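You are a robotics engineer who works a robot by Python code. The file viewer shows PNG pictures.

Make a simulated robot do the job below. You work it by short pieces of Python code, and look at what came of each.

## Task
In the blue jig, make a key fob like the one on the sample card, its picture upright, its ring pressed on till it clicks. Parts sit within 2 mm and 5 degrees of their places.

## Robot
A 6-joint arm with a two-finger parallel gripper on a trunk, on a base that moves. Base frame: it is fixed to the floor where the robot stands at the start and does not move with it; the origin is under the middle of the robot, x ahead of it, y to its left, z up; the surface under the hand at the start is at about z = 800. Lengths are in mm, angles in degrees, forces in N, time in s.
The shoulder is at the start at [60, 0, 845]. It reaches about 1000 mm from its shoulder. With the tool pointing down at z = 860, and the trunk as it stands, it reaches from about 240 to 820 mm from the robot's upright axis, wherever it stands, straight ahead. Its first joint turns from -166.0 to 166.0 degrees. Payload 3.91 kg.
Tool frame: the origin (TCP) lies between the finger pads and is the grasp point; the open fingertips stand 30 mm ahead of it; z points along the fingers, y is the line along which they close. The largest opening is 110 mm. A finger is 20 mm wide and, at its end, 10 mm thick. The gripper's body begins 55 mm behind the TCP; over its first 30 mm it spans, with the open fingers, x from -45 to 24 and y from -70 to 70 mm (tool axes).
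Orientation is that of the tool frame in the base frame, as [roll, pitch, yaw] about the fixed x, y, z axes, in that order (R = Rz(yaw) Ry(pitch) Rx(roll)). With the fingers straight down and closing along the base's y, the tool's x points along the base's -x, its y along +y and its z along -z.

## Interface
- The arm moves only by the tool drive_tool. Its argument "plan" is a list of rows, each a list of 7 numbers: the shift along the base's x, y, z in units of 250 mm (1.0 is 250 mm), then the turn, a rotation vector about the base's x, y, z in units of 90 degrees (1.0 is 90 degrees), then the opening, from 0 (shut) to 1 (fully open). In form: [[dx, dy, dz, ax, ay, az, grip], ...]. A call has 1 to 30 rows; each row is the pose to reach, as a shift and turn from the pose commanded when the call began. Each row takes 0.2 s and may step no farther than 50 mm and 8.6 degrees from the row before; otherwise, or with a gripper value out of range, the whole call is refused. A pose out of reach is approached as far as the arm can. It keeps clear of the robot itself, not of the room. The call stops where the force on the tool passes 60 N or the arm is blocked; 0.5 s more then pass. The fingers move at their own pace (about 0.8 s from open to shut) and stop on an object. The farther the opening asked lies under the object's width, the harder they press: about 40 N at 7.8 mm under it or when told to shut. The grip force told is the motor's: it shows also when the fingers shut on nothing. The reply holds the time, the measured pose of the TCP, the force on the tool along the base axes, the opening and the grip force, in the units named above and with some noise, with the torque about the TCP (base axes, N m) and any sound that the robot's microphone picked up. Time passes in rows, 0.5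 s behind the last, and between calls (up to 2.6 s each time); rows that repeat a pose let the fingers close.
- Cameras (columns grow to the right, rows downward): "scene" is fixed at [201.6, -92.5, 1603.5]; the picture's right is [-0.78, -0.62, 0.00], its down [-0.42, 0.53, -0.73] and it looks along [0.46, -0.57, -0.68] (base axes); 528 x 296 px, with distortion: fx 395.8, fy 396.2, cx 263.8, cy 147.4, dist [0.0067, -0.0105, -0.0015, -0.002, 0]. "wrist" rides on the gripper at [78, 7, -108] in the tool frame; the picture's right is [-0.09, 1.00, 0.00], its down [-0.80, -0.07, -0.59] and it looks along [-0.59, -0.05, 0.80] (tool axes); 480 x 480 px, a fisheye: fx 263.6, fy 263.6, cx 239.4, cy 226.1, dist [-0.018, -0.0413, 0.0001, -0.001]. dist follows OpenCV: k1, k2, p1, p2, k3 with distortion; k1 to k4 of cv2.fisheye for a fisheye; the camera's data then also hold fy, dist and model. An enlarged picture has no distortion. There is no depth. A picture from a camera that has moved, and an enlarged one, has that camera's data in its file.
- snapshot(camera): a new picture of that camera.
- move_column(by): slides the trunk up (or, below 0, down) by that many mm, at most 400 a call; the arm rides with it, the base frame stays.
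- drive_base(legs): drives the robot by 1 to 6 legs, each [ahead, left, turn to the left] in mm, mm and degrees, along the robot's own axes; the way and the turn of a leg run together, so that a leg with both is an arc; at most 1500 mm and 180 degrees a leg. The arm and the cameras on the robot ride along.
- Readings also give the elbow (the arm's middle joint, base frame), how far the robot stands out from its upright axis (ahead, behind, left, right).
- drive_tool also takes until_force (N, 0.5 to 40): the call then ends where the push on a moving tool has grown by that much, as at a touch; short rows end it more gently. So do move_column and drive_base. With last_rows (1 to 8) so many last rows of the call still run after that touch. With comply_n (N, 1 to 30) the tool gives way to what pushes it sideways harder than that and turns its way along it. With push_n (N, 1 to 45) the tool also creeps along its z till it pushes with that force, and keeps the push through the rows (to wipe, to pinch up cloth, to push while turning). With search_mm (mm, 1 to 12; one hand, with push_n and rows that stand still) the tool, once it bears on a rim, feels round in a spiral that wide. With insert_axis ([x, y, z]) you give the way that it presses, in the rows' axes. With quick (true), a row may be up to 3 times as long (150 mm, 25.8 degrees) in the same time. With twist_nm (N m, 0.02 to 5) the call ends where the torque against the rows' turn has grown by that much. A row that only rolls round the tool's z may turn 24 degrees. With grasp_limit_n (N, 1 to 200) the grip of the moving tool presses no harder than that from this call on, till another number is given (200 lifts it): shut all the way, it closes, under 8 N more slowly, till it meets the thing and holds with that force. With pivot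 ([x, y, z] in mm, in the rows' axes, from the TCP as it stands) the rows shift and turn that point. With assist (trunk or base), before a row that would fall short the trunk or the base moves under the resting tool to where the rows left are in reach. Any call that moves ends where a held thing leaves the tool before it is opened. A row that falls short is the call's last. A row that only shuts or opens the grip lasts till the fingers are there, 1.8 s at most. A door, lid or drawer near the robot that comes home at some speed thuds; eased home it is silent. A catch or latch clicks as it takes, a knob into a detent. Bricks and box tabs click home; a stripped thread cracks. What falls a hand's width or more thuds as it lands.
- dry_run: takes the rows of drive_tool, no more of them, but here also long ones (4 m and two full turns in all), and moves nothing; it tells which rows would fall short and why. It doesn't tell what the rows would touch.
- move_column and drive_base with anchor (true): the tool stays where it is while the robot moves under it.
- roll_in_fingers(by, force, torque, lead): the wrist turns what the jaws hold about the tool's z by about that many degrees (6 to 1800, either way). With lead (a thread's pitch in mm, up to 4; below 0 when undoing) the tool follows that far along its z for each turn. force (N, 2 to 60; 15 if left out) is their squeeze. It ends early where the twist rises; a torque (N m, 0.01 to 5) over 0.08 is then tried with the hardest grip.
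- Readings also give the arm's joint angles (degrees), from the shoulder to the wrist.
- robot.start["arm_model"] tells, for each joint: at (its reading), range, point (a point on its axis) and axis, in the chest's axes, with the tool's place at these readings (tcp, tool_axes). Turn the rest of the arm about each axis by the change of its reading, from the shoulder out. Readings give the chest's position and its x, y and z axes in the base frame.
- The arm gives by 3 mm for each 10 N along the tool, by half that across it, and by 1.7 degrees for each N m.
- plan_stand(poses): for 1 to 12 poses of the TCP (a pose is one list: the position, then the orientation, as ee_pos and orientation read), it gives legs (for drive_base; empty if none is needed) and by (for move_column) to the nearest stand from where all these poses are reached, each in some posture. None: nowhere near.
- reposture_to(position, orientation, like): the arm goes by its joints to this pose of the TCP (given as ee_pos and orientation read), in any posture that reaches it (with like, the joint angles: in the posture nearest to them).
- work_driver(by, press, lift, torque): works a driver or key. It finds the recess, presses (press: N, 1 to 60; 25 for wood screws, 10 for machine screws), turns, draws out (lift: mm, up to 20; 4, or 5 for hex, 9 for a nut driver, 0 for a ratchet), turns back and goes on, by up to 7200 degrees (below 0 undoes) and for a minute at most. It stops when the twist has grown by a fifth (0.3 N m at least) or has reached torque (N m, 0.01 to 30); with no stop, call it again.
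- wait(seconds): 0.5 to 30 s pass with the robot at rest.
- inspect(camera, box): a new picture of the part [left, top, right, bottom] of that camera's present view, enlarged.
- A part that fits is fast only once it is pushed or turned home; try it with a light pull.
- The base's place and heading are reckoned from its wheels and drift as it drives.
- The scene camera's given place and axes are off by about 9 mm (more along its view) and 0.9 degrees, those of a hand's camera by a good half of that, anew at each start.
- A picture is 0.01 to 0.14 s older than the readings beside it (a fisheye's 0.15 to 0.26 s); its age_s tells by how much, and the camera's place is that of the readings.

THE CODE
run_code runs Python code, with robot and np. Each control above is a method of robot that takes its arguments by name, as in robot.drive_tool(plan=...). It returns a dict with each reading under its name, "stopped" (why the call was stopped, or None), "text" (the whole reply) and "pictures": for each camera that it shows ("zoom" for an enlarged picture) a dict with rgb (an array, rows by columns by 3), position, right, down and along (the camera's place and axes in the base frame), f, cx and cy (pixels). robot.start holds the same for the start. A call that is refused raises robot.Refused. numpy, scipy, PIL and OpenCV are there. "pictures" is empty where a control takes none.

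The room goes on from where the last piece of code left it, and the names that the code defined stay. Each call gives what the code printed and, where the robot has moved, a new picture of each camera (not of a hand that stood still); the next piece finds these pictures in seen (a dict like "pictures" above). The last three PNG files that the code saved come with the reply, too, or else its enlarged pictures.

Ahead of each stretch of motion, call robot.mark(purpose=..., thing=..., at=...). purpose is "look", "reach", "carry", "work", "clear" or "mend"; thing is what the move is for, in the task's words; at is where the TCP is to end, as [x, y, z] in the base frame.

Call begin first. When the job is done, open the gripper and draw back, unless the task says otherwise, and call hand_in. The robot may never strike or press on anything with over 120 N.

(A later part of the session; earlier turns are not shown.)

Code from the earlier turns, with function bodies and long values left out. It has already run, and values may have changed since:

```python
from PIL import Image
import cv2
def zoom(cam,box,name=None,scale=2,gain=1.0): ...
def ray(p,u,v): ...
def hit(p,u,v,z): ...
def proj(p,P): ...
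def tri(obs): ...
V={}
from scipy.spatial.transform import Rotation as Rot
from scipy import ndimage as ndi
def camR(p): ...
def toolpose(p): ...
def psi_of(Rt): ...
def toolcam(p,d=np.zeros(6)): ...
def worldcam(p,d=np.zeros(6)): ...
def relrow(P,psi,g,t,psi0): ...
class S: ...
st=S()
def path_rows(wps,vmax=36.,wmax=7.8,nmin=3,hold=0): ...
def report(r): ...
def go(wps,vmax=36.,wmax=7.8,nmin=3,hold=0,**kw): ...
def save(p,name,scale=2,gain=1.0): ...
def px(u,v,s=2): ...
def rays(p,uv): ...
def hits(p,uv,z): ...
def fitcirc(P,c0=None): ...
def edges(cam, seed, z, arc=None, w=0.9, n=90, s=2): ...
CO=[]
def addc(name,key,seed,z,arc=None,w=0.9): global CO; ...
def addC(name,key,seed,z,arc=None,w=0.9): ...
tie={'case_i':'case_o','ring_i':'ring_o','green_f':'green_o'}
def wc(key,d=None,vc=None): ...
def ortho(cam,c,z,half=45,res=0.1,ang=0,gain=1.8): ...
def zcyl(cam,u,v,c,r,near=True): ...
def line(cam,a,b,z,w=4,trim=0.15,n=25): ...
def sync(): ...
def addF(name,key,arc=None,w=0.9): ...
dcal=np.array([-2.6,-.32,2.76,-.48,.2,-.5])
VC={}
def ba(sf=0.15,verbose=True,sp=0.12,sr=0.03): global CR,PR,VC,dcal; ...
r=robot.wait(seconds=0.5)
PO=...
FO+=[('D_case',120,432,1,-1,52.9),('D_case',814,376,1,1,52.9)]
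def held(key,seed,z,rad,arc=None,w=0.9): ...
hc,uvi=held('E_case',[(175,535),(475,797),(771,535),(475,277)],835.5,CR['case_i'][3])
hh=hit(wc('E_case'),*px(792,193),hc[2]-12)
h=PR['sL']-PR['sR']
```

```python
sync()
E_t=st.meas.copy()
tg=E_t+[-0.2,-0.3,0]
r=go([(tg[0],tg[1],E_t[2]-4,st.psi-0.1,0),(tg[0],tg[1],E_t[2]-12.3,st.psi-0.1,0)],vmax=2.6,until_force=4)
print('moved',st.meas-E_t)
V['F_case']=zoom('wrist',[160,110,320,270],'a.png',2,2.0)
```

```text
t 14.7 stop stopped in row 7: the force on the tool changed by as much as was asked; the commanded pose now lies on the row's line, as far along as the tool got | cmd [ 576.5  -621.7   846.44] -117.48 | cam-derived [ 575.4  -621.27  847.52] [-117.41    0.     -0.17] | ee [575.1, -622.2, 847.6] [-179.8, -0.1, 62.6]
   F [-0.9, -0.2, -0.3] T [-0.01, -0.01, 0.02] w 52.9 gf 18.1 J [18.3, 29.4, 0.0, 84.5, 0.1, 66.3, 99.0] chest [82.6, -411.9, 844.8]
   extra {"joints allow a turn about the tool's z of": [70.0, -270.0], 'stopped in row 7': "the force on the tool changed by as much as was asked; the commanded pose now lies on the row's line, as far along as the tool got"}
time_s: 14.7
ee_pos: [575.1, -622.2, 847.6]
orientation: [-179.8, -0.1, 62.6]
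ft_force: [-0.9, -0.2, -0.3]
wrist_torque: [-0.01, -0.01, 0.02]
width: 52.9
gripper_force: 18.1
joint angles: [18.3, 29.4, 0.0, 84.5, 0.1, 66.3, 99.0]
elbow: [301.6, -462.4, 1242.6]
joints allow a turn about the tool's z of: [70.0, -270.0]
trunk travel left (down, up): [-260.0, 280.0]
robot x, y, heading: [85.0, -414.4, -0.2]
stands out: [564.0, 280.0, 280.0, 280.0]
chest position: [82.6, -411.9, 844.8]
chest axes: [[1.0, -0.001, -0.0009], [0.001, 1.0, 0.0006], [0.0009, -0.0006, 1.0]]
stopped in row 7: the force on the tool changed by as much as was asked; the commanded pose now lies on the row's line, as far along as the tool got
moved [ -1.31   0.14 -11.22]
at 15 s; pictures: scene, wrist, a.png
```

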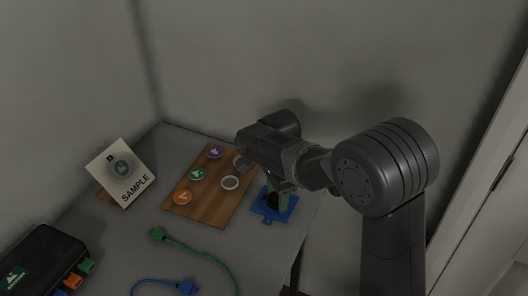

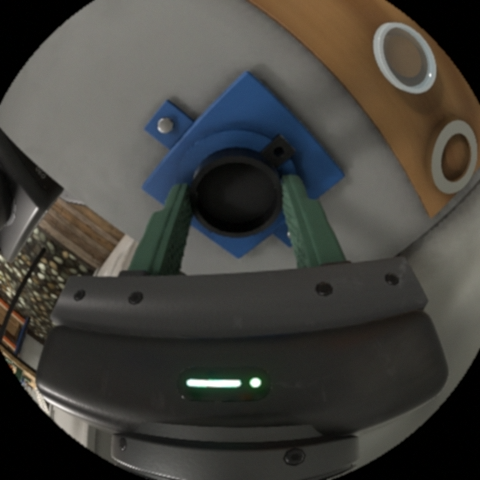

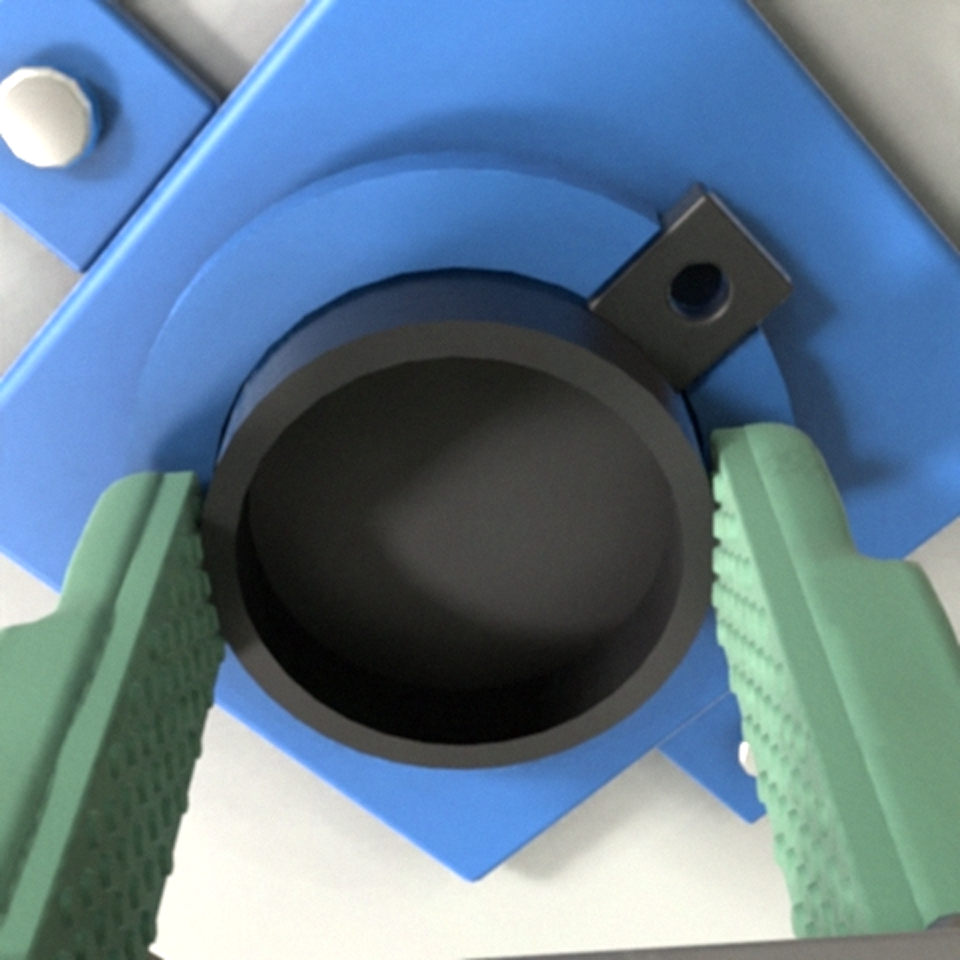

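```python
V['F_lens']=zoom('wrist',[365,18,442,98],'a.png',2,1.5)
V['F_ring']=zoom('wrist',[422,112,480,200],'b.png',2,1.6)
def chk(name,key,arc=None,w=1.3):
    c=CR[name];uv,c2,sd,k,n=edges(wc(key),(c[0],c[1],c[3]),c[2],arc,w);print(name,key,'diff',c2-c[[0,1,3]],'sd %.3f'%sd,k,n)
chk('lens_o','F_lens',(0,85));chk('ring_o','F_ring');chk('ring_i','F_ring')
print(hit(wc('F_case'),*px(43,117),PR['sL'][2])-PR['sL'])
hc,uvi=held('F_case',[(236,545),(465,744),(684,545),(465,357)],824.3,CR['case_i'][3])
print(st.measR.T@(hc-st.meas))
```

```text
lens_o F_lens diff [-0.9   0.72 -0.04] sd 0.032 43 43
ring_o F_ring diff [-0.81  0.75 -0.05] sd 0.044 90 90
ring_i F_ring diff [-0.78  0.75 -0.01] sd 0.032 90 90
[-0.76  0.72  0.  ]
F_case centre [ 574.96 -621.65] z 824.41 sd 0.040 90 90
[-0.55 -0.14 23.11]
at 15 s; pictures: a.png, b.png
```

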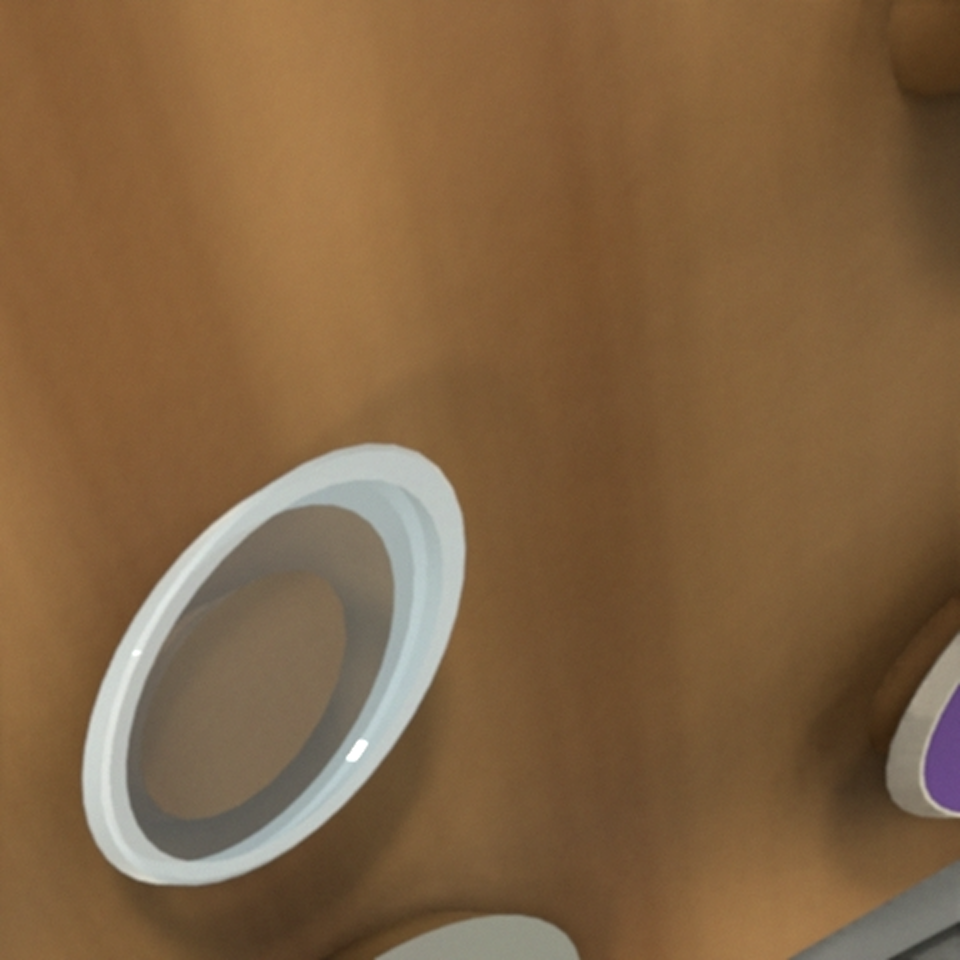

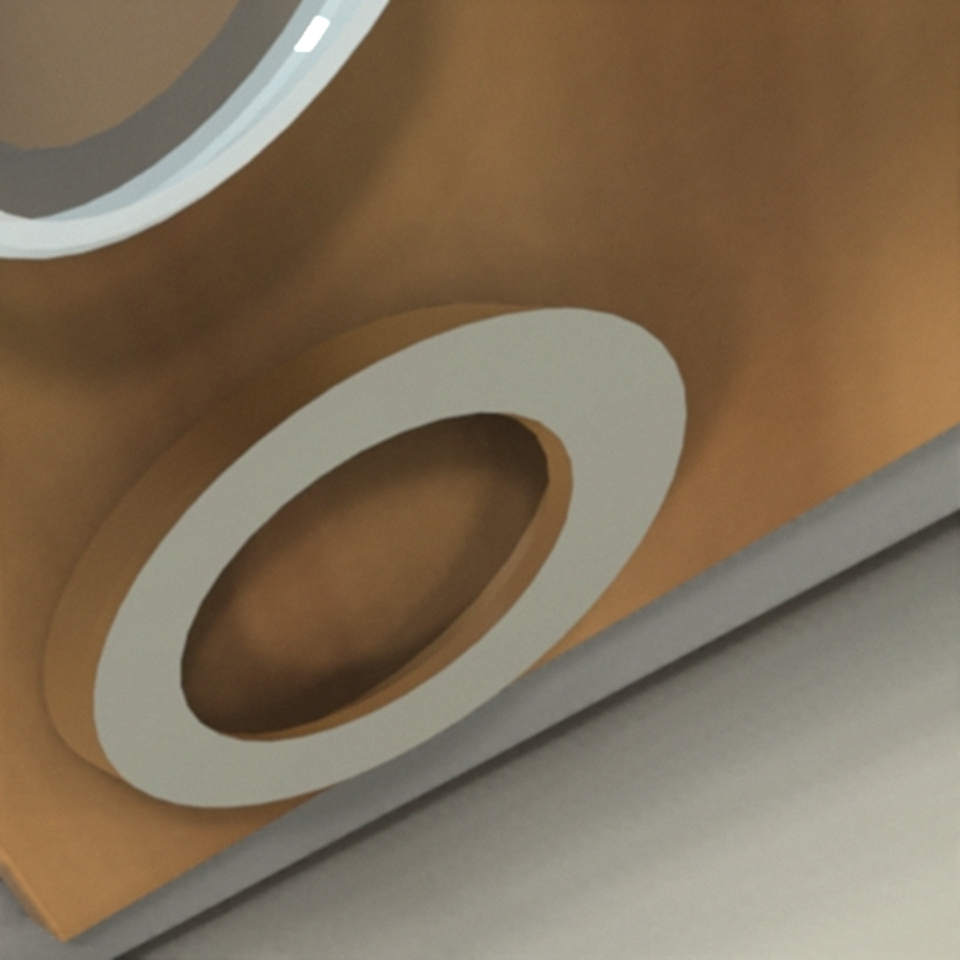

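```python
st.P=np.array([576.2,-622.0,847.4]);st.psi=-117.5
robot.mark(purpose='clear',thing='key fob case in the blue jig',at=[576,-622,870])
r=robot.drive_tool(plan=[[0,0,0,0,0,0,62/110]]);st.g=62;report(r)
robot.mark(purpose='reach',thing='green mountain picture',at=[799.7,-560.3,850])
r=go([(579,-621,872,-117.5,62),(690,-591,890,-117.5,61),(794,-562,880,-117.5,58),(799.7,-560.3,863,-117.5,58)],vmax=34)
r=robot.wait(seconds=0.5);report(r)
V['G_green']=zoom('wrist',[175,125,300,250],'a.png',2,1.5)
V['G_full']=robot.snapshot(camera='wrist')['pictures']['wrist']
```

```text
t 15.7 stop None | cmd [ 576.2 -622.   847.4] -117.5 | cam-derived [ 574.46 -621.33  845.87] [-117.42   -0.06    0.03] | ee [574.8, -622.0, 847.1] [179.9, 0.0, 62.6]
   F [-0.1, 0.0, 0.2] T [0.04, 0.02, -0.01] w 61.8 gf 0.1 J [18.2, 29.3, 0.0, 84.8, 0.0, 65.9, 99.2] chest [82.7, -411.9, 844.8]
   extra {'mean force': [-0.28, -0.1, 0.07], "joints allow a turn about the tool's z of": [70.0, -270.0]}
t 19.0 stop None | cmd [ 799.7 -560.3  863. ] -117.5 | cam-derived [ 798.45 -559.86  862.48] [-117.3     0.38    0.  ] | ee [799.6, -559.9, 862.4] [-180.0, -0.4, 62.7]
   F [-0.3, -0.3, 1.1] T [0.01, 0.02, -0.01] w 58.8 gf 0.1 J [7.4, 52.8, 0.0, 41.3, 0.3, 85.8, 110.0] chest [83.4, -411.7, 844.8]
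   extra {"joints allow a turn about the tool's z of": [60.0, -280.0]}
t 19.5 stop None | cmd [ 799.7 -560.3  863. ] -117.5 | cam-derived [ 798.26 -559.96  862.57] [-117.29    0.39    0.  ] | ee [799.4, -560.0, 862.5] [-180.0, -0.4, 62.7]
   F [-0.6, 0.3, -0.6] T [0.01, -0.02, -0.04] w 58.8 gf 0.1 J [7.4, 52.7, 0.0, 41.3, 0.3, 85.8, 110.0] chest [83.4, -411.7, 844.8]
   extra {'mean force': [0.35, -0.11, 0.23]}
at 20 s; pictures: scene, wrist, a.png
```

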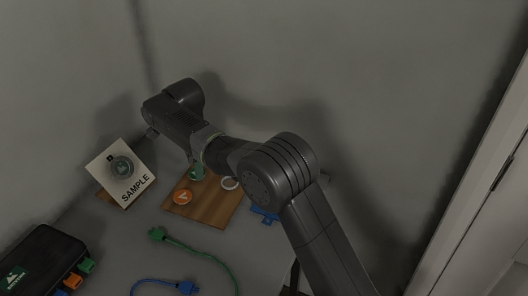

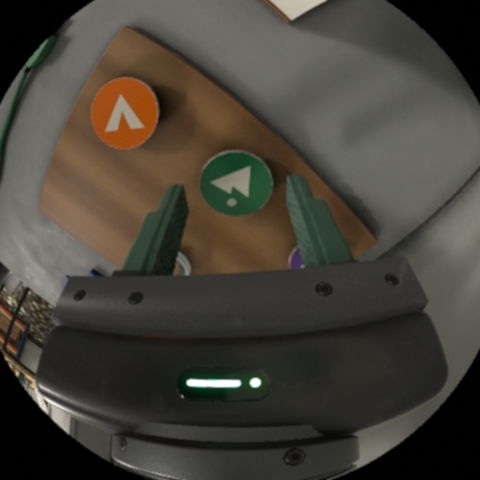

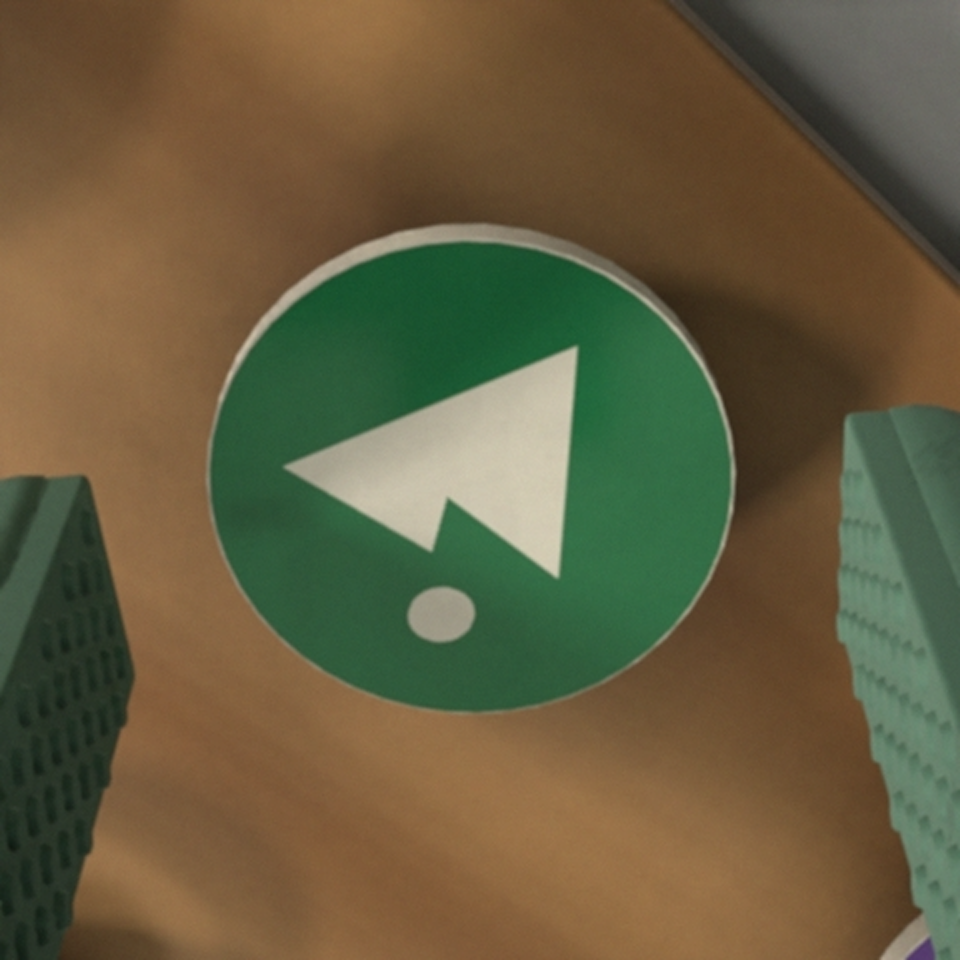

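```python
V['G_or']=zoom('wrist',[80,68,170,158],'a.png',2,1.5)
def corner(key,a,b,c,w=3):
    # corner b of two straight edges a-b, c-b, refined; returns x2 pixel
    cam=wc(key);m1,e1,_,_=line(cam,a,b,822,w);m2,e2,_,_=line(cam,c,b,822,w)
    s=np.linalg.solve(np.c_[e1,-e2],m2-m1);P=m1+s[0]*e1
    return tuple(proj(cam,[P[0],P[1],822])[0]*2+.5)
gG=[(283,467),(432,553),(447,497),(559,579),(578,345)]
gA=[(850,605),(788,633),(805,645),(753,663),(839,702)]
PO=[o for o in PO if not(o[0] in('g1','g2') and o[1]=='A_ring')]
for i,n in [(0,'g1'),(1,'g2'),(3,'g4'),(4,'g5')]:
    for k,g in (('G_green',gG),('A_ring',gA)):
        q=corner(k,g[i-1],g[i],g[(i+1)%5],3 if k[0]=='G' else 2);PO.append((n,k,*q));print(n,k,np.array(q))
addC('green_o','G_green',[(211,470),(470,241),(731,470),(300,305)],822,(180,55),w=0.5)
CO=[o for o in CO if o[0]!='green_f'];tie.pop('green_f')
FO+=[('G_green',87,476,1,-1,58.8),('G_green',134,678,-1,-1,58.8),('G_green',845,414,1,1,58.8)]
addF('lens_o','F_lens',(0,85),1.3);addF('ring_o','F_ring',None,1.3);addF('ring_i','F_ring',None,1.3);PO.append(('sL','F_case',43,117))
```

```text
g1 G_green [281.01 466.22]
g1 A_ring [848.89 604.51]
g2 G_green [431.49 552.05]
g2 A_ring [785.98 632.34]
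g4 G_green [558.08 579.2 ]
g4 A_ring [751.72 662.89]
g5 G_green [577.68 344.57]
g5 A_ring [839.81 701.82]
green_o G_green [ 797.74 -559.8    22.58] sd 0.010 28 28
lens_o F_lens [ 707.42 -590.41   23.02] sd 0.032 43 43
ring_o F_ring [ 733.03 -675.49   30.7 ] sd 0.044 90 90
ring_i F_ring [ 733.07 -675.49   20.44] sd 0.032 90 90
at 20 s; pictures: a.png
```

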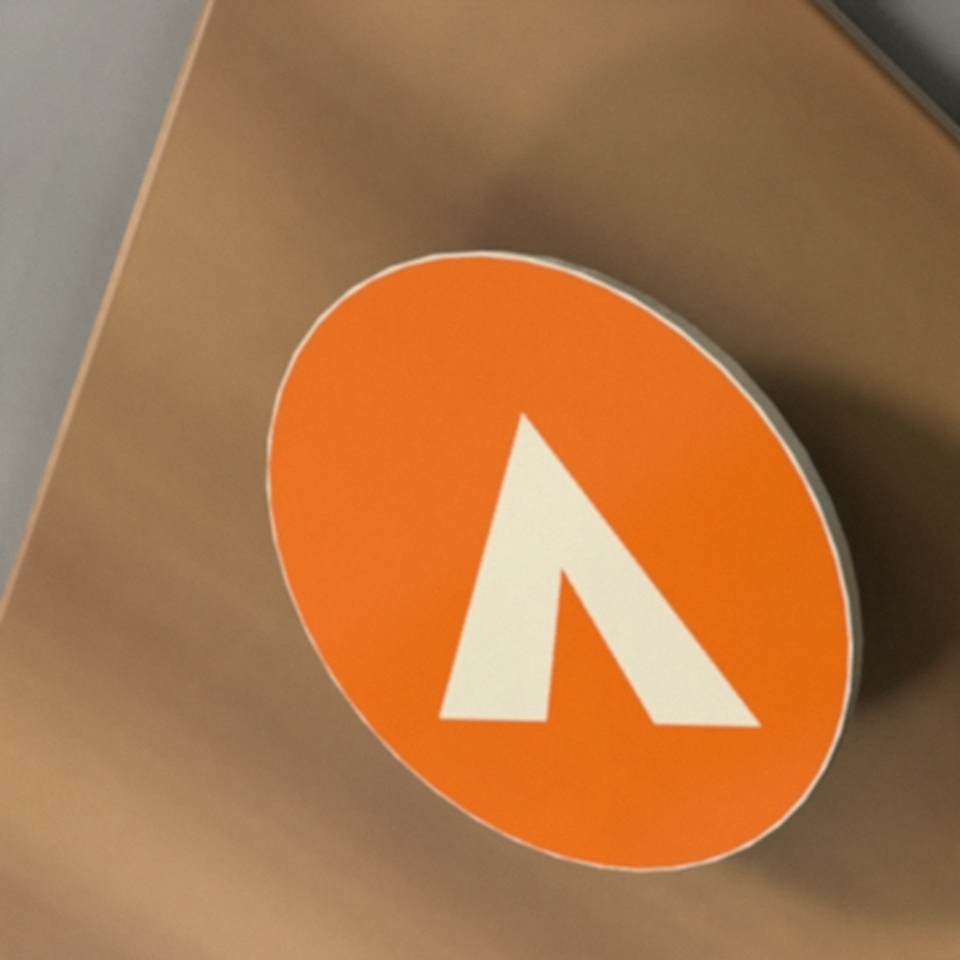

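```python
PO+=[('o1','G_or',522,410),('o2','G_or',439,718),('o2','A_case',597,725),('o3','G_or',763,727),('o3','A_case',513,832)]
addC('or_o','G_or',[(270,470),(480,256),(848,650),(645,867)],822,(180,70),w=0.5)
addC('or_o','A_case',[(479,800),(610,700),(721,790),(520,728)],822,(180,60))
ba(sp=0.7,sr=0.12)
def intool(key,P):
    t,Rt=toolpose(V[key]);vc=VC.get(key.split('_')[0],np.zeros(6));Rt=Rot.from_rotvec(np.radians(vc[3:])).as_matrix()@Rt;t=t+vc[:3]
    return Rt.T@(np.array(P[:3])-t),t,psi_of(Rt)
cg=CR['green_o'];print(intool('G_green',cg))
cam=wc('G_green')
print('base edge',line(cam,gG[0],gG[4],cg[2])[2:])
# radial colour profile on the far side and near side
im=cam['rgb'].astype(float)
for a0 in (-117.5,-60,-175,62.5):
    rr=np.arange(22.0,25.2,.2);pr=0
    for a in np.radians(a0+np.arange(-15,15.1,.5)):
        uv=proj(cam,np.stack([cg[0]+rr*np.cos(a),cg[1]+rr*np.sin(a),0*rr+cg[2]],1));pr=pr+ndi.map_coordinates(im[...,2],[uv[:,1],uv[:,0]],order=1)/61
    print(a0,np.round(pr))
print('bottom',zcyl(cam,470,223,cg,cg[3]+0.4)-cg[2])
```

```text
or_o G_or [ 768.22 -481.07   22.92] sd 0.025 32 36
or_o A_case [ 769.78 -481.23   22.56] sd 0.029 30 31
   ring_i A_ring -0.044 0.048
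   green_o A_ring -0.065 0.050
   or_o A_case -0.016 0.097
   n3 B_jig [-0.5   1.04]
   B_fR [-0.41 -0.1 ]
chi2 107.68724728849458 d [-2.    0.77  1.58 -0.22  0.21 -0.26] +- [0.3  0.24 0.42 0.07 0.07 0.09] fg [9.79 0.99]
case_i [ 681.17 -508.21  825.95   23.31] +- [0.38 0.4  0.67 0.07]
case_o [ 681.18 -508.21  825.95   26.89] +- [0.38 0.4  0.67 0.08]
green_o [ 798.29 -559.63  823.36   22.59] +- [0.52 0.49 0.67 0.09]
jig_i [ 576.1  -620.31  815.01   27.35] +- [0.44 0.5  0.7  0.09]
lens_o [ 707.52 -590.15  824.98   22.93] +- [0.38 0.45 0.66 0.08]
or_o [ 769.06 -480.68  823.73   22.93] +- [0.51 0.47 0.69 0.08]
ring_i [ 732.29 -674.4   818.44   20.27] +- [0.49 0.65 0.72 0.07]
ring_o [ 732.29 -674.39  818.43   30.46] +- [0.49 0.65 0.72 0.1 ]
g1 [ 786.06 -548.54  823.44]
g2 [ 792.41 -562.55  823.39]
g4 [ 800.41 -571.06  823.1 ]
g5 [ 813.32 -552.73  823.33]
hole [ 683.42 -473.27  813.93]
n1 [ 609.31 -604.06  815.12]
n2 [ 599.97 -606.41  815.66]
n3 [ 613.23 -619.4   814.44]
n4 [ 603.54 -621.42  815.07]
o1 [ 776.01 -469.96  823.33]
o2 [ 751.67 -481.41  823.18]
o3 [ 774.76 -496.84  823.29]
sL [ 562.74 -564.87  807.76]
sR [ 589.67 -675.72  807.27]
tree [ 801.71 -647.62  824.14]
A [1.04 0.3  0.12 0.01 0.09 0.11]
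B [ 1.53 -1.16 -1.43 -0.05 -0.08  0.04]
C [ 0.19 -0.3   0.47 -0.   -0.04  0.12]
E [-0.81  0.6  -0.75  0.    0.04 -0.03]
F [-0.01 -0.08 -0.3   0.06 -0.01 -0.01]
G [ 0.28 -0.2   0.75 -0.02  0.   -0.04]
(array([ 0.09, -0.47, 39.96]), array([ 798.54, -560.15,  863.32]), array([-117.33,    0.37,    0.01]))
base edge (np.float64(-8.588715956553264), np.float64(0.004087720579493036))
-117.5 [39. 38. 41. 50. 55. 52. 47. 45. 45. 45. 45. 45. 45. 45. 45. 45.]
-60 [46. 46. 47. 61. 74. 59. 36. 29. 29. 29. 29. 29. 29. 28. 29. 29.]
-175 [40. 39. 43. 56. 61. 54. 47. 45. 45. 45. 45. 45. 45. 45. 44. 44.]
62.5 [32. 31. 36. 62. 86. 89. 87. 86. 85. 82. 61. 34. 26. 26. 26. 27.]
bottom -3.1613398162724025
at 20 s; pictures: none, as the robot has not moved
```

```python
def fing(key,side,w,d,res=0.05):
    cam=toolcam(V[key],d)
    ys=np.arange(-1.5,7,res);zs_=np.arange(10,33,res)
    Y,Z=np.meshgrid(ys,zs_)
    uv=proj(cam,np.c_[np.full(Y.size,10.),side*(w/2+Y.ravel()),Z.ravel()]).reshape(*Y.shape,2).astype(np.float32)
    return cv2.remap(np.ascontiguousarray(V[key]['rgb']),uv[...,0],uv[...,1],cv2.INTER_CUBIC),ys,zs_
sets=[('A_fL','A_fR',110.1),('B_fL','B_fR',77.0),('G_green','G_green',58.8),('D_case','D_case',52.9),('E_case','E_case',52.9)]
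rows_=[]
for side,idx in((-1,0),(1,1)):
    ims=[]
    for s_ in sets:
        im,ys,zz=fing(s_[idx],side,s_[2],dcal);ims.append(im)
        g=im[...,1].astype(float);m=(zz>20)&(zz<28.5)
        pr=ndi.gaussian_filter1d(g[m].mean(0),2,order=1);sel=(ys>0.3)&(ys<2.2)
        i=np.argmax(np.where(sel,pr,-9));o=0.5*(pr[i-1]-pr[i+1])/(pr[i-1]-2*pr[i]+pr[i+1])
        gr=(im[...,1].astype(float)-im[...,0])[:,(ys>1.6)&(ys<3.2)].mean(1);pz=ndi.gaussian_filter1d(gr,2,order=1);j=np.argmin(np.where(zz>28,pz,9))
        print(side,s_[idx],s_[2],'edge y %.3f'%(ys[i]+o*.05),'tip z %.2f'%zz[j])
    rows_.append(np.hstack(ims))
Image.fromarray(np.clip(np.vstack(rows_)*1.8,0,255).astype(np.uint8)).save('a.png')
```

```text
-1 A_fL 110.1 edge y 0.710 tip z 29.55
-1 B_fL 77.0 edge y 0.714 tip z 29.55
-1 G_green 58.8 edge y 1.311 tip z 29.50
-1 D_case 52.9 edge y 1.095 tip z 29.60
-1 E_case 52.9 edge y 1.157 tip z 29.35
1 A_fR 110.1 edge y 1.201 tip z 32.80
1 B_fR 77.0 edge y 0.856 tip z 29.75
1 G_green 58.8 edge y 0.217 tip z 29.75
1 D_case 52.9 edge y 1.089 tip z 29.75
1 E_case 52.9 edge y 0.624 tip z 29.65
at 20 s; pictures: a.png
```

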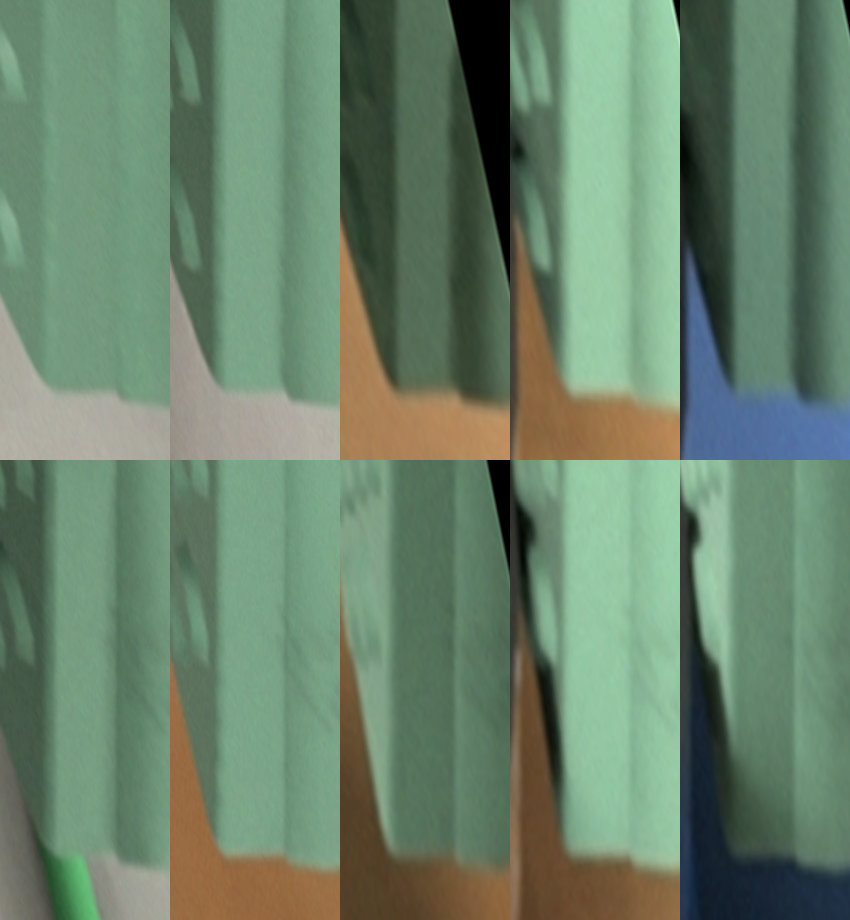

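```python
st.P=np.array([798.54,-560.15,863.32])
r=go([(798.35,-559.65,851.05,-117.5,52)],vmax=4.5,hold=2)
V['H_green']=zoom('wrist',[180,135,295,250],'a.png',2,1.6)
def disc(key,seed,z,rad,arc,w=.5):
    c,uv=held(key,seed,z,rad,arc,w);print('   in tool',intool(key,c)[0]);return c
sH=zoom('scene',[178,152,218,186],'b.png',2,2.2)
```

```text
t 20.8 stop None | cmd [ 798.35 -559.65  851.05] -117.5 | cam-derived [ 798.11 -558.76  850.35] [-117.49    0.29   -0.26] | ee [798.9, -558.7, 849.1] [-179.8, -0.3, 62.5]
   F [-0.5, -0.3, 0.3] T [-0.02, 0.01, -0.02] w 51.8 gf 0.0 J [7.3, 53.3, 0.0, 42.5, 0.3, 84.2, 110.0] chest [83.4, -411.7, 844.8]
   extra {'mean force': [-0.25, -0.05, -0.37], "joints allow a turn about the tool's z of": [60.0, -280.0]}
at 21 s; pictures: scene, wrist, a.png, b.png
```

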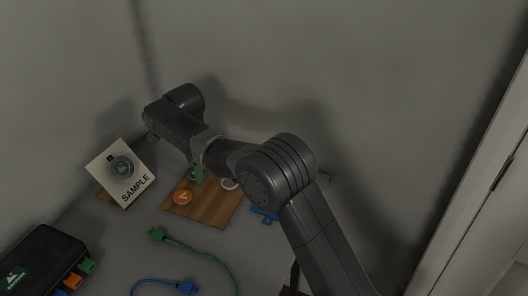

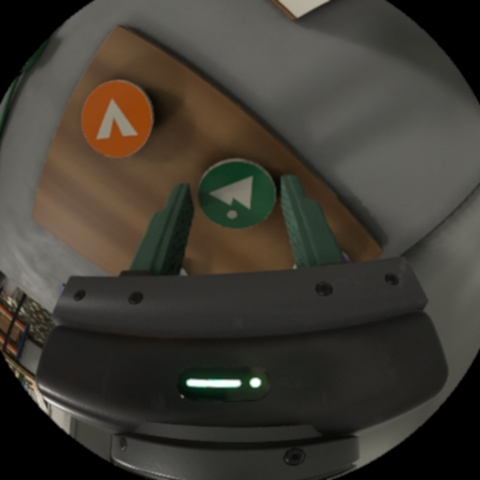

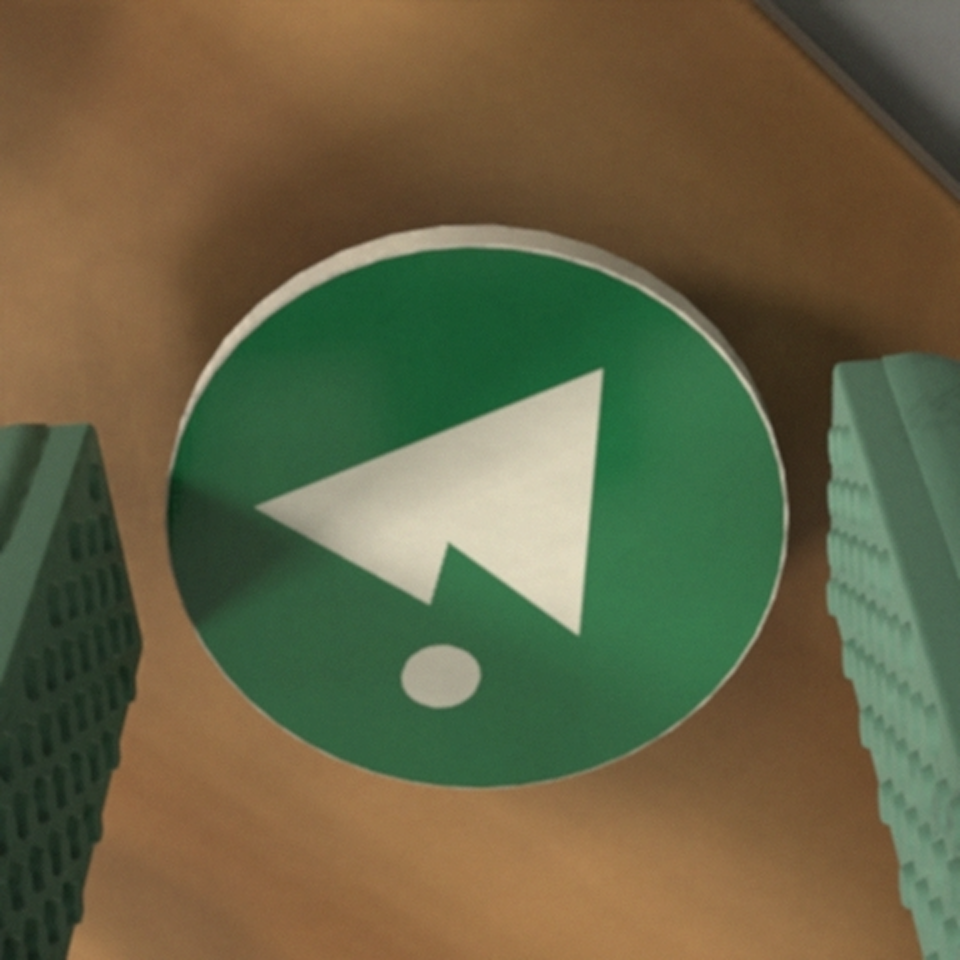

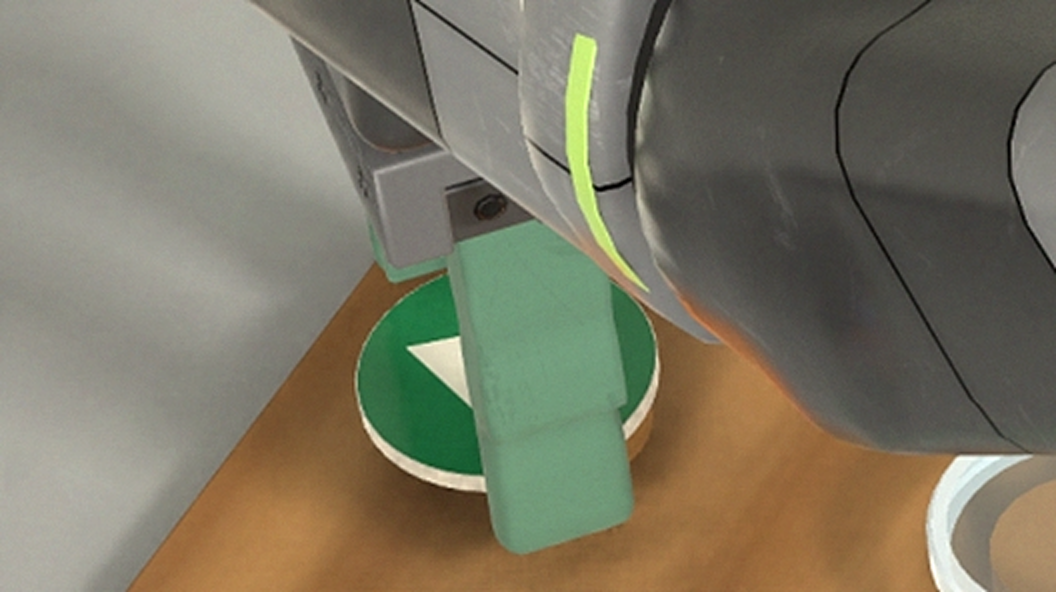

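```python
def corners(key,g,z,w=3):
    cam=wc(key);L=[line(cam,g[i],g[(i+1)%5],z,w) for i in range(5)];out=[]
    for i in range(5):
        m1,e1=L[i-1][:2];m2,e2=L[i][:2];s=np.linalg.solve(np.c_[e1,-e2],m2-m1);out.append(m1+s[0]*e1)
    return np.array(out),L[4][2]
GS,gang=corners('G_green',gG,cg[2]);GS=GS-cg[:2];gup=gang+90-360;print(GS,gang,gup)
def gpose(key,g,z,w=3):
    cam=wc(key);Q,an=corners(key,g,z,w)
    a=GS[:,0]+1j*GS[:,1];b=Q[:,0]+1j*Q[:,1]
    k,c=np.linalg.lstsq(np.c_[a,np.ones(5)],b,rcond=None)[0]
    P=cam['position']+(np.array([c.real,c.imag,z])-cam['position'])/abs(k)
    up=gup+np.degrees(np.angle(k))
    print(key,'centre',P,'up %.2f'%up,'(edge %.2f)'%((an+90+180)%360-180),'res %.3f'%np.abs(k*a+c-b).max(),'in tool',intool(key,P)[0]);return P,up
gH=[(254,508),(431,606),(449,543),(580,636),(604,368)]
gpose('H_green',gH,823)
cH=disc('H_green',[(171,500),(470,248),(783,500),(260,325)],822.6,cg[3],(180,70))
# scene check
uv,c,sd,k,n=edges(sH,[(360,385),(470,474),(654,350),(400,455)],823.4,[(215,35),(115,15)],0.6);print(c,sd,k,n)
uv,c,sd,k,n=edges(sH,c,823.4,[(145,30),(245,15)],0.6);print(c,sd,k,n)
im=cv2.resize(np.clip(sH['rgb']*2.2,0,255).astype(np.uint8),None,fx=4,fy=4,interpolation=cv2.INTER_CUBIC)
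for u,v in uv: cv2.circle(im,(int(u*4+2),int(v*4+2)),2,(255,0,0),-1)
Image.fromarray(im[400:1150,600:1400]).save('a.png')
```

```text
[[-12.26  11.04]
 [ -5.9   -2.9 ]
 [ -1.76   0.92]
 [  2.19 -11.27]
 [ 15.04   6.92]] 171.40714635441523 -98.5928536455848
H_green centre [ 797.9  -559.09  823.7 ] up -98.69 (edge -98.62) res 0.028 in tool [-0.51  0.09 26.64]
H_green centre [ 798.41 -558.37] z 825.29 sd 0.049 32 36
   in tool [ 0.36  0.2  25.06]
[ 806.14 -559.26   22.86] 0.0963476451183446 19 26
[ 806.26 -559.39   22.91] 0.035976614900680645 21 24
at 21 s; pictures: a.png
```

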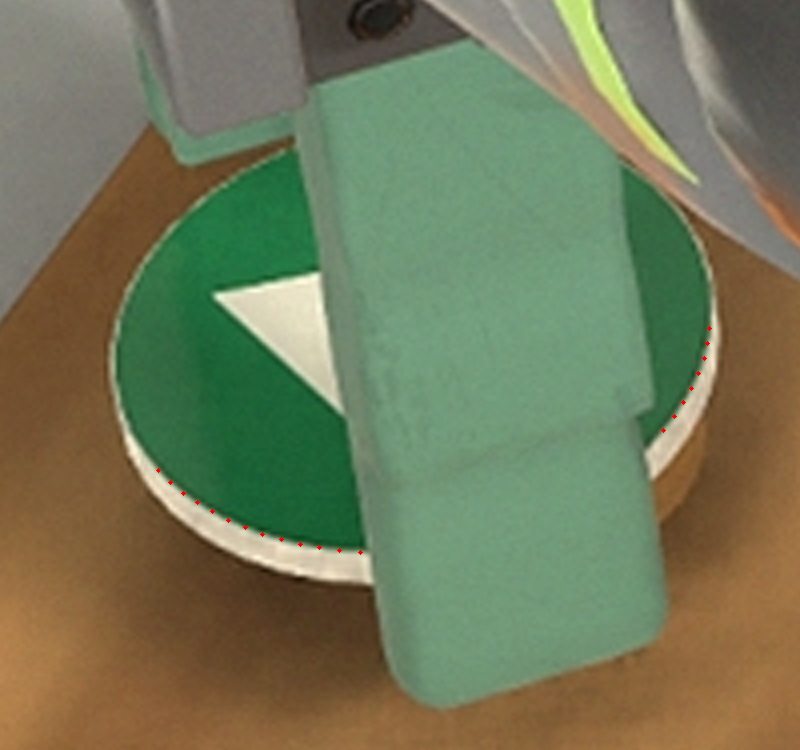

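```python
ey=np.array([np.cos(np.radians(-27.5)),np.sin(np.radians(-27.5))]);ex=np.array([-ey[1],ey[0]])
# disc outline (centre of thin white rim), picked in the 4x crop
pts=np.array([px(600+u,400+v,4) for u,v in [(292,146),(240,172),(180,220),(132,285),(112,360),(630,160),(685,215),(714,290)]])
co,res=fitcirc(np.vstack([hits(sH,pts,823.4),hits(sH,uv,823.4)]));print(co,res.round(2))
for u,v in [(195,165),(250,150),(292,138)]:
    d=ray(sH,*px(600+u,400+v,4));o=sH['position']
    s=(26.9*1.012-(o[:2]-co[:2])@ey)/(d[:2]@ey);P=o+s*d;print('far pad edge x,z',(P[:2]-co[:2])@ex,P[2]-823.4)
for u,v in [(460,706),(550,680),(640,652)]:
    d=ray(sH,*px(600+u,400+v,4));o=sH['position']
    s=(-35.9*1.012-(o[:2]-co[:2])@ey)/(d[:2]@ey);P=o+s*d;print('near back edge x,z',(P[:2]-co[:2])@ex,P[2]-823.4)
cH=disc('H_green',[(171,500),(470,248),(783,500),(260,325)],822.6,cg[3],(180,52))
V['H_or']=zoom('wrist',[74,72,164,162],'a.png',2,1.5)
```

```text
[ 806.57 -559.63   23.21] [ 0.12  0.06 -0.17 -0.18 -0.05  0.48  0.2   0.17 -0.06 -0.02 -0.03 -0.03
 -0.03 -0.01  0.01  0.02  0.08  0.09  0.09  0.12  0.16 -0.03 -0.01 -0.05
 -0.05 -0.05 -0.05 -0.13 -0.16]
far pad edge x,z 9.953676660686844 -2.993796543523672
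far pad edge x,z 5.481390204100718 -3.156323823349794
far pad edge x,z 2.0508925610477604 -3.222033095300503
near back edge x,z 7.6521704329551525 -3.206702724153274
near back edge x,z 0.5617322841680742 -3.45123443276168
near back edge x,z -6.582868052347991 -3.4809734302481274
H_green centre [ 798.06 -558.9 ] z 824.23 sd 0.011 27 27
   in tool [-0.27  0.13 26.11]
at 21 s; pictures: a.png
```

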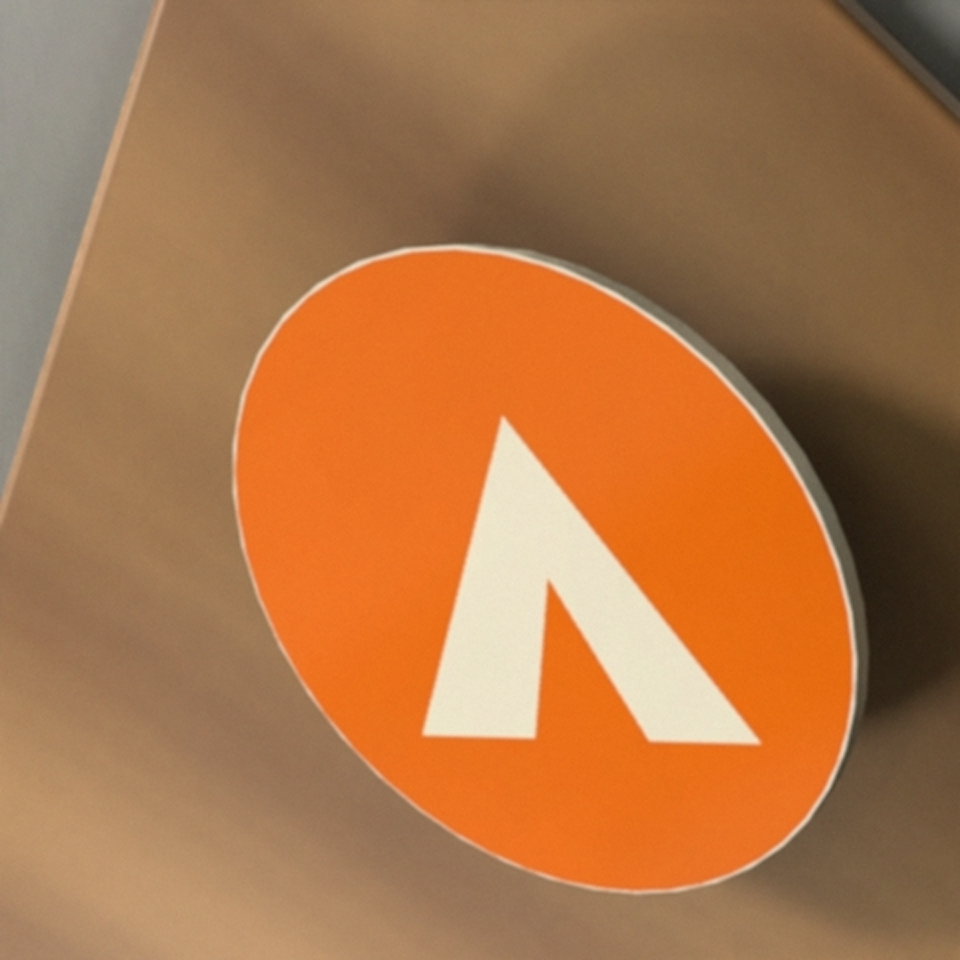

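```python
def nudge(dx,dy,dz,dpsi=0,g=None,n=2,hold=1,**kw):
    g=st.g if g is None else g
    return go([(st.P[0]+dx,st.P[1]+dy,st.P[2]+dz,st.psi+dpsi,g)],nmin=n,hold=hold,**kw)
r=nudge(-0.15,-0.4,1.0,g=48.6,n=1)
V['I_green']=zoom('wrist',[180,135,295,250],'a.png',2,1.6)
sI=zoom('scene',[178,152,218,186],'b.png',2,2.2)
gpose('I_green',[(u,v-7) for u,v in gH],823,5)
```

```text
t 21.5 stop None | cmd [ 798.2  -560.05  852.05] -117.5 | cam-derived [ 799.04 -560.17  849.74] [-117.35    0.02    0.28] | ee [799.0, -559.4, 850.5] [179.8, 0.0, 62.7]
   F [1.1, -0.6, -0.9] T [0.01, -0.05, -0.02] w 48.8 gf 0.1 J [7.2, 52.9, 0.0, 43.0, 0.0, 83.8, 110.1] chest [83.4, -411.7, 844.8]
   extra {"joints allow a turn about the tool's z of": [60.0, -280.0]}
I_green centre [ 799.97 -559.98  822.99] up -98.56 (edge -98.64) res 0.065 in tool [ 0.59  0.6  26.75]
at 22 s; pictures: scene, wrist, a.png, b.png
```

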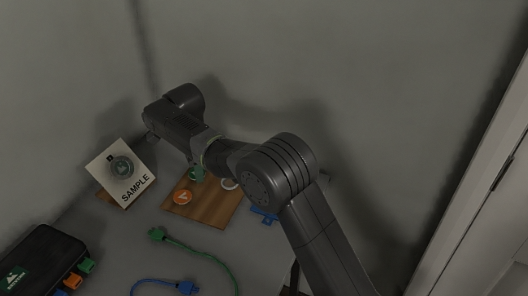

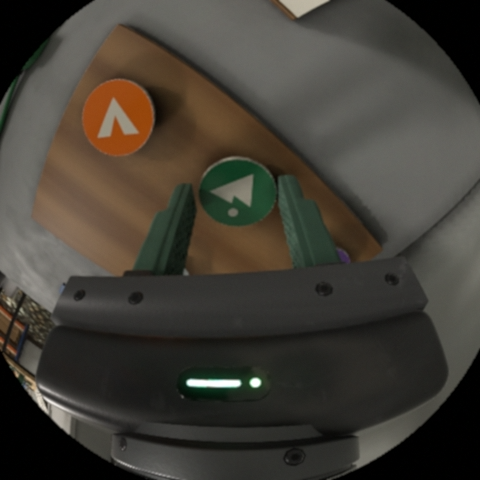

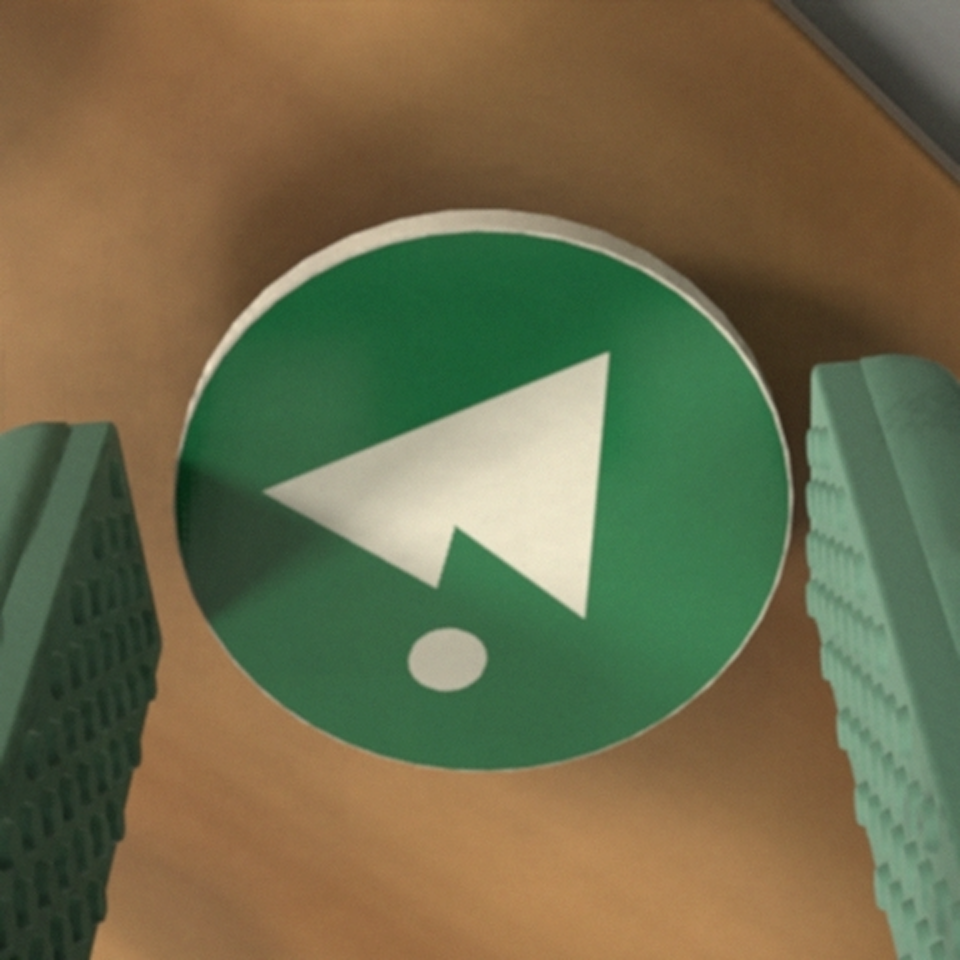

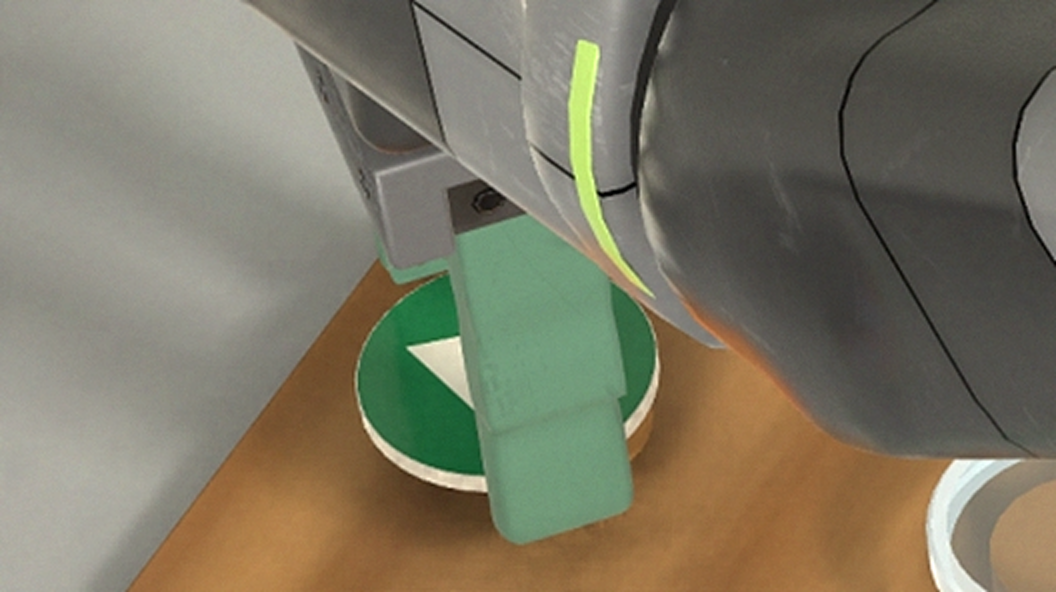

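```python
gI=[(262,491),(437,589),(455,526),(585,619),(610,351)]
gpose('I_green',gI,823,3)
cH=disc('I_green',[(179,485),(478,231),(788,485),(268,308)],822.6,cg[3],(180,52))
im=cv2.resize(np.clip(sI['rgb']*2.2,0,255).astype(np.uint8),None,fx=4,fy=4,interpolation=cv2.INTER_CUBIC)
Image.fromarray(im[400:1150,600:1400]).save('a.png')
```

```text
I_green centre [ 799.71 -560.54  821.58] up -98.61 (edge -98.56) res 0.024 in tool [-0.03  0.62 28.17]
I_green centre [ 799.85 -560.32] z 822.13 sd 0.010 27 27
   in tool [ 0.23  0.66 27.61]
at 22 s; pictures: a.png
```

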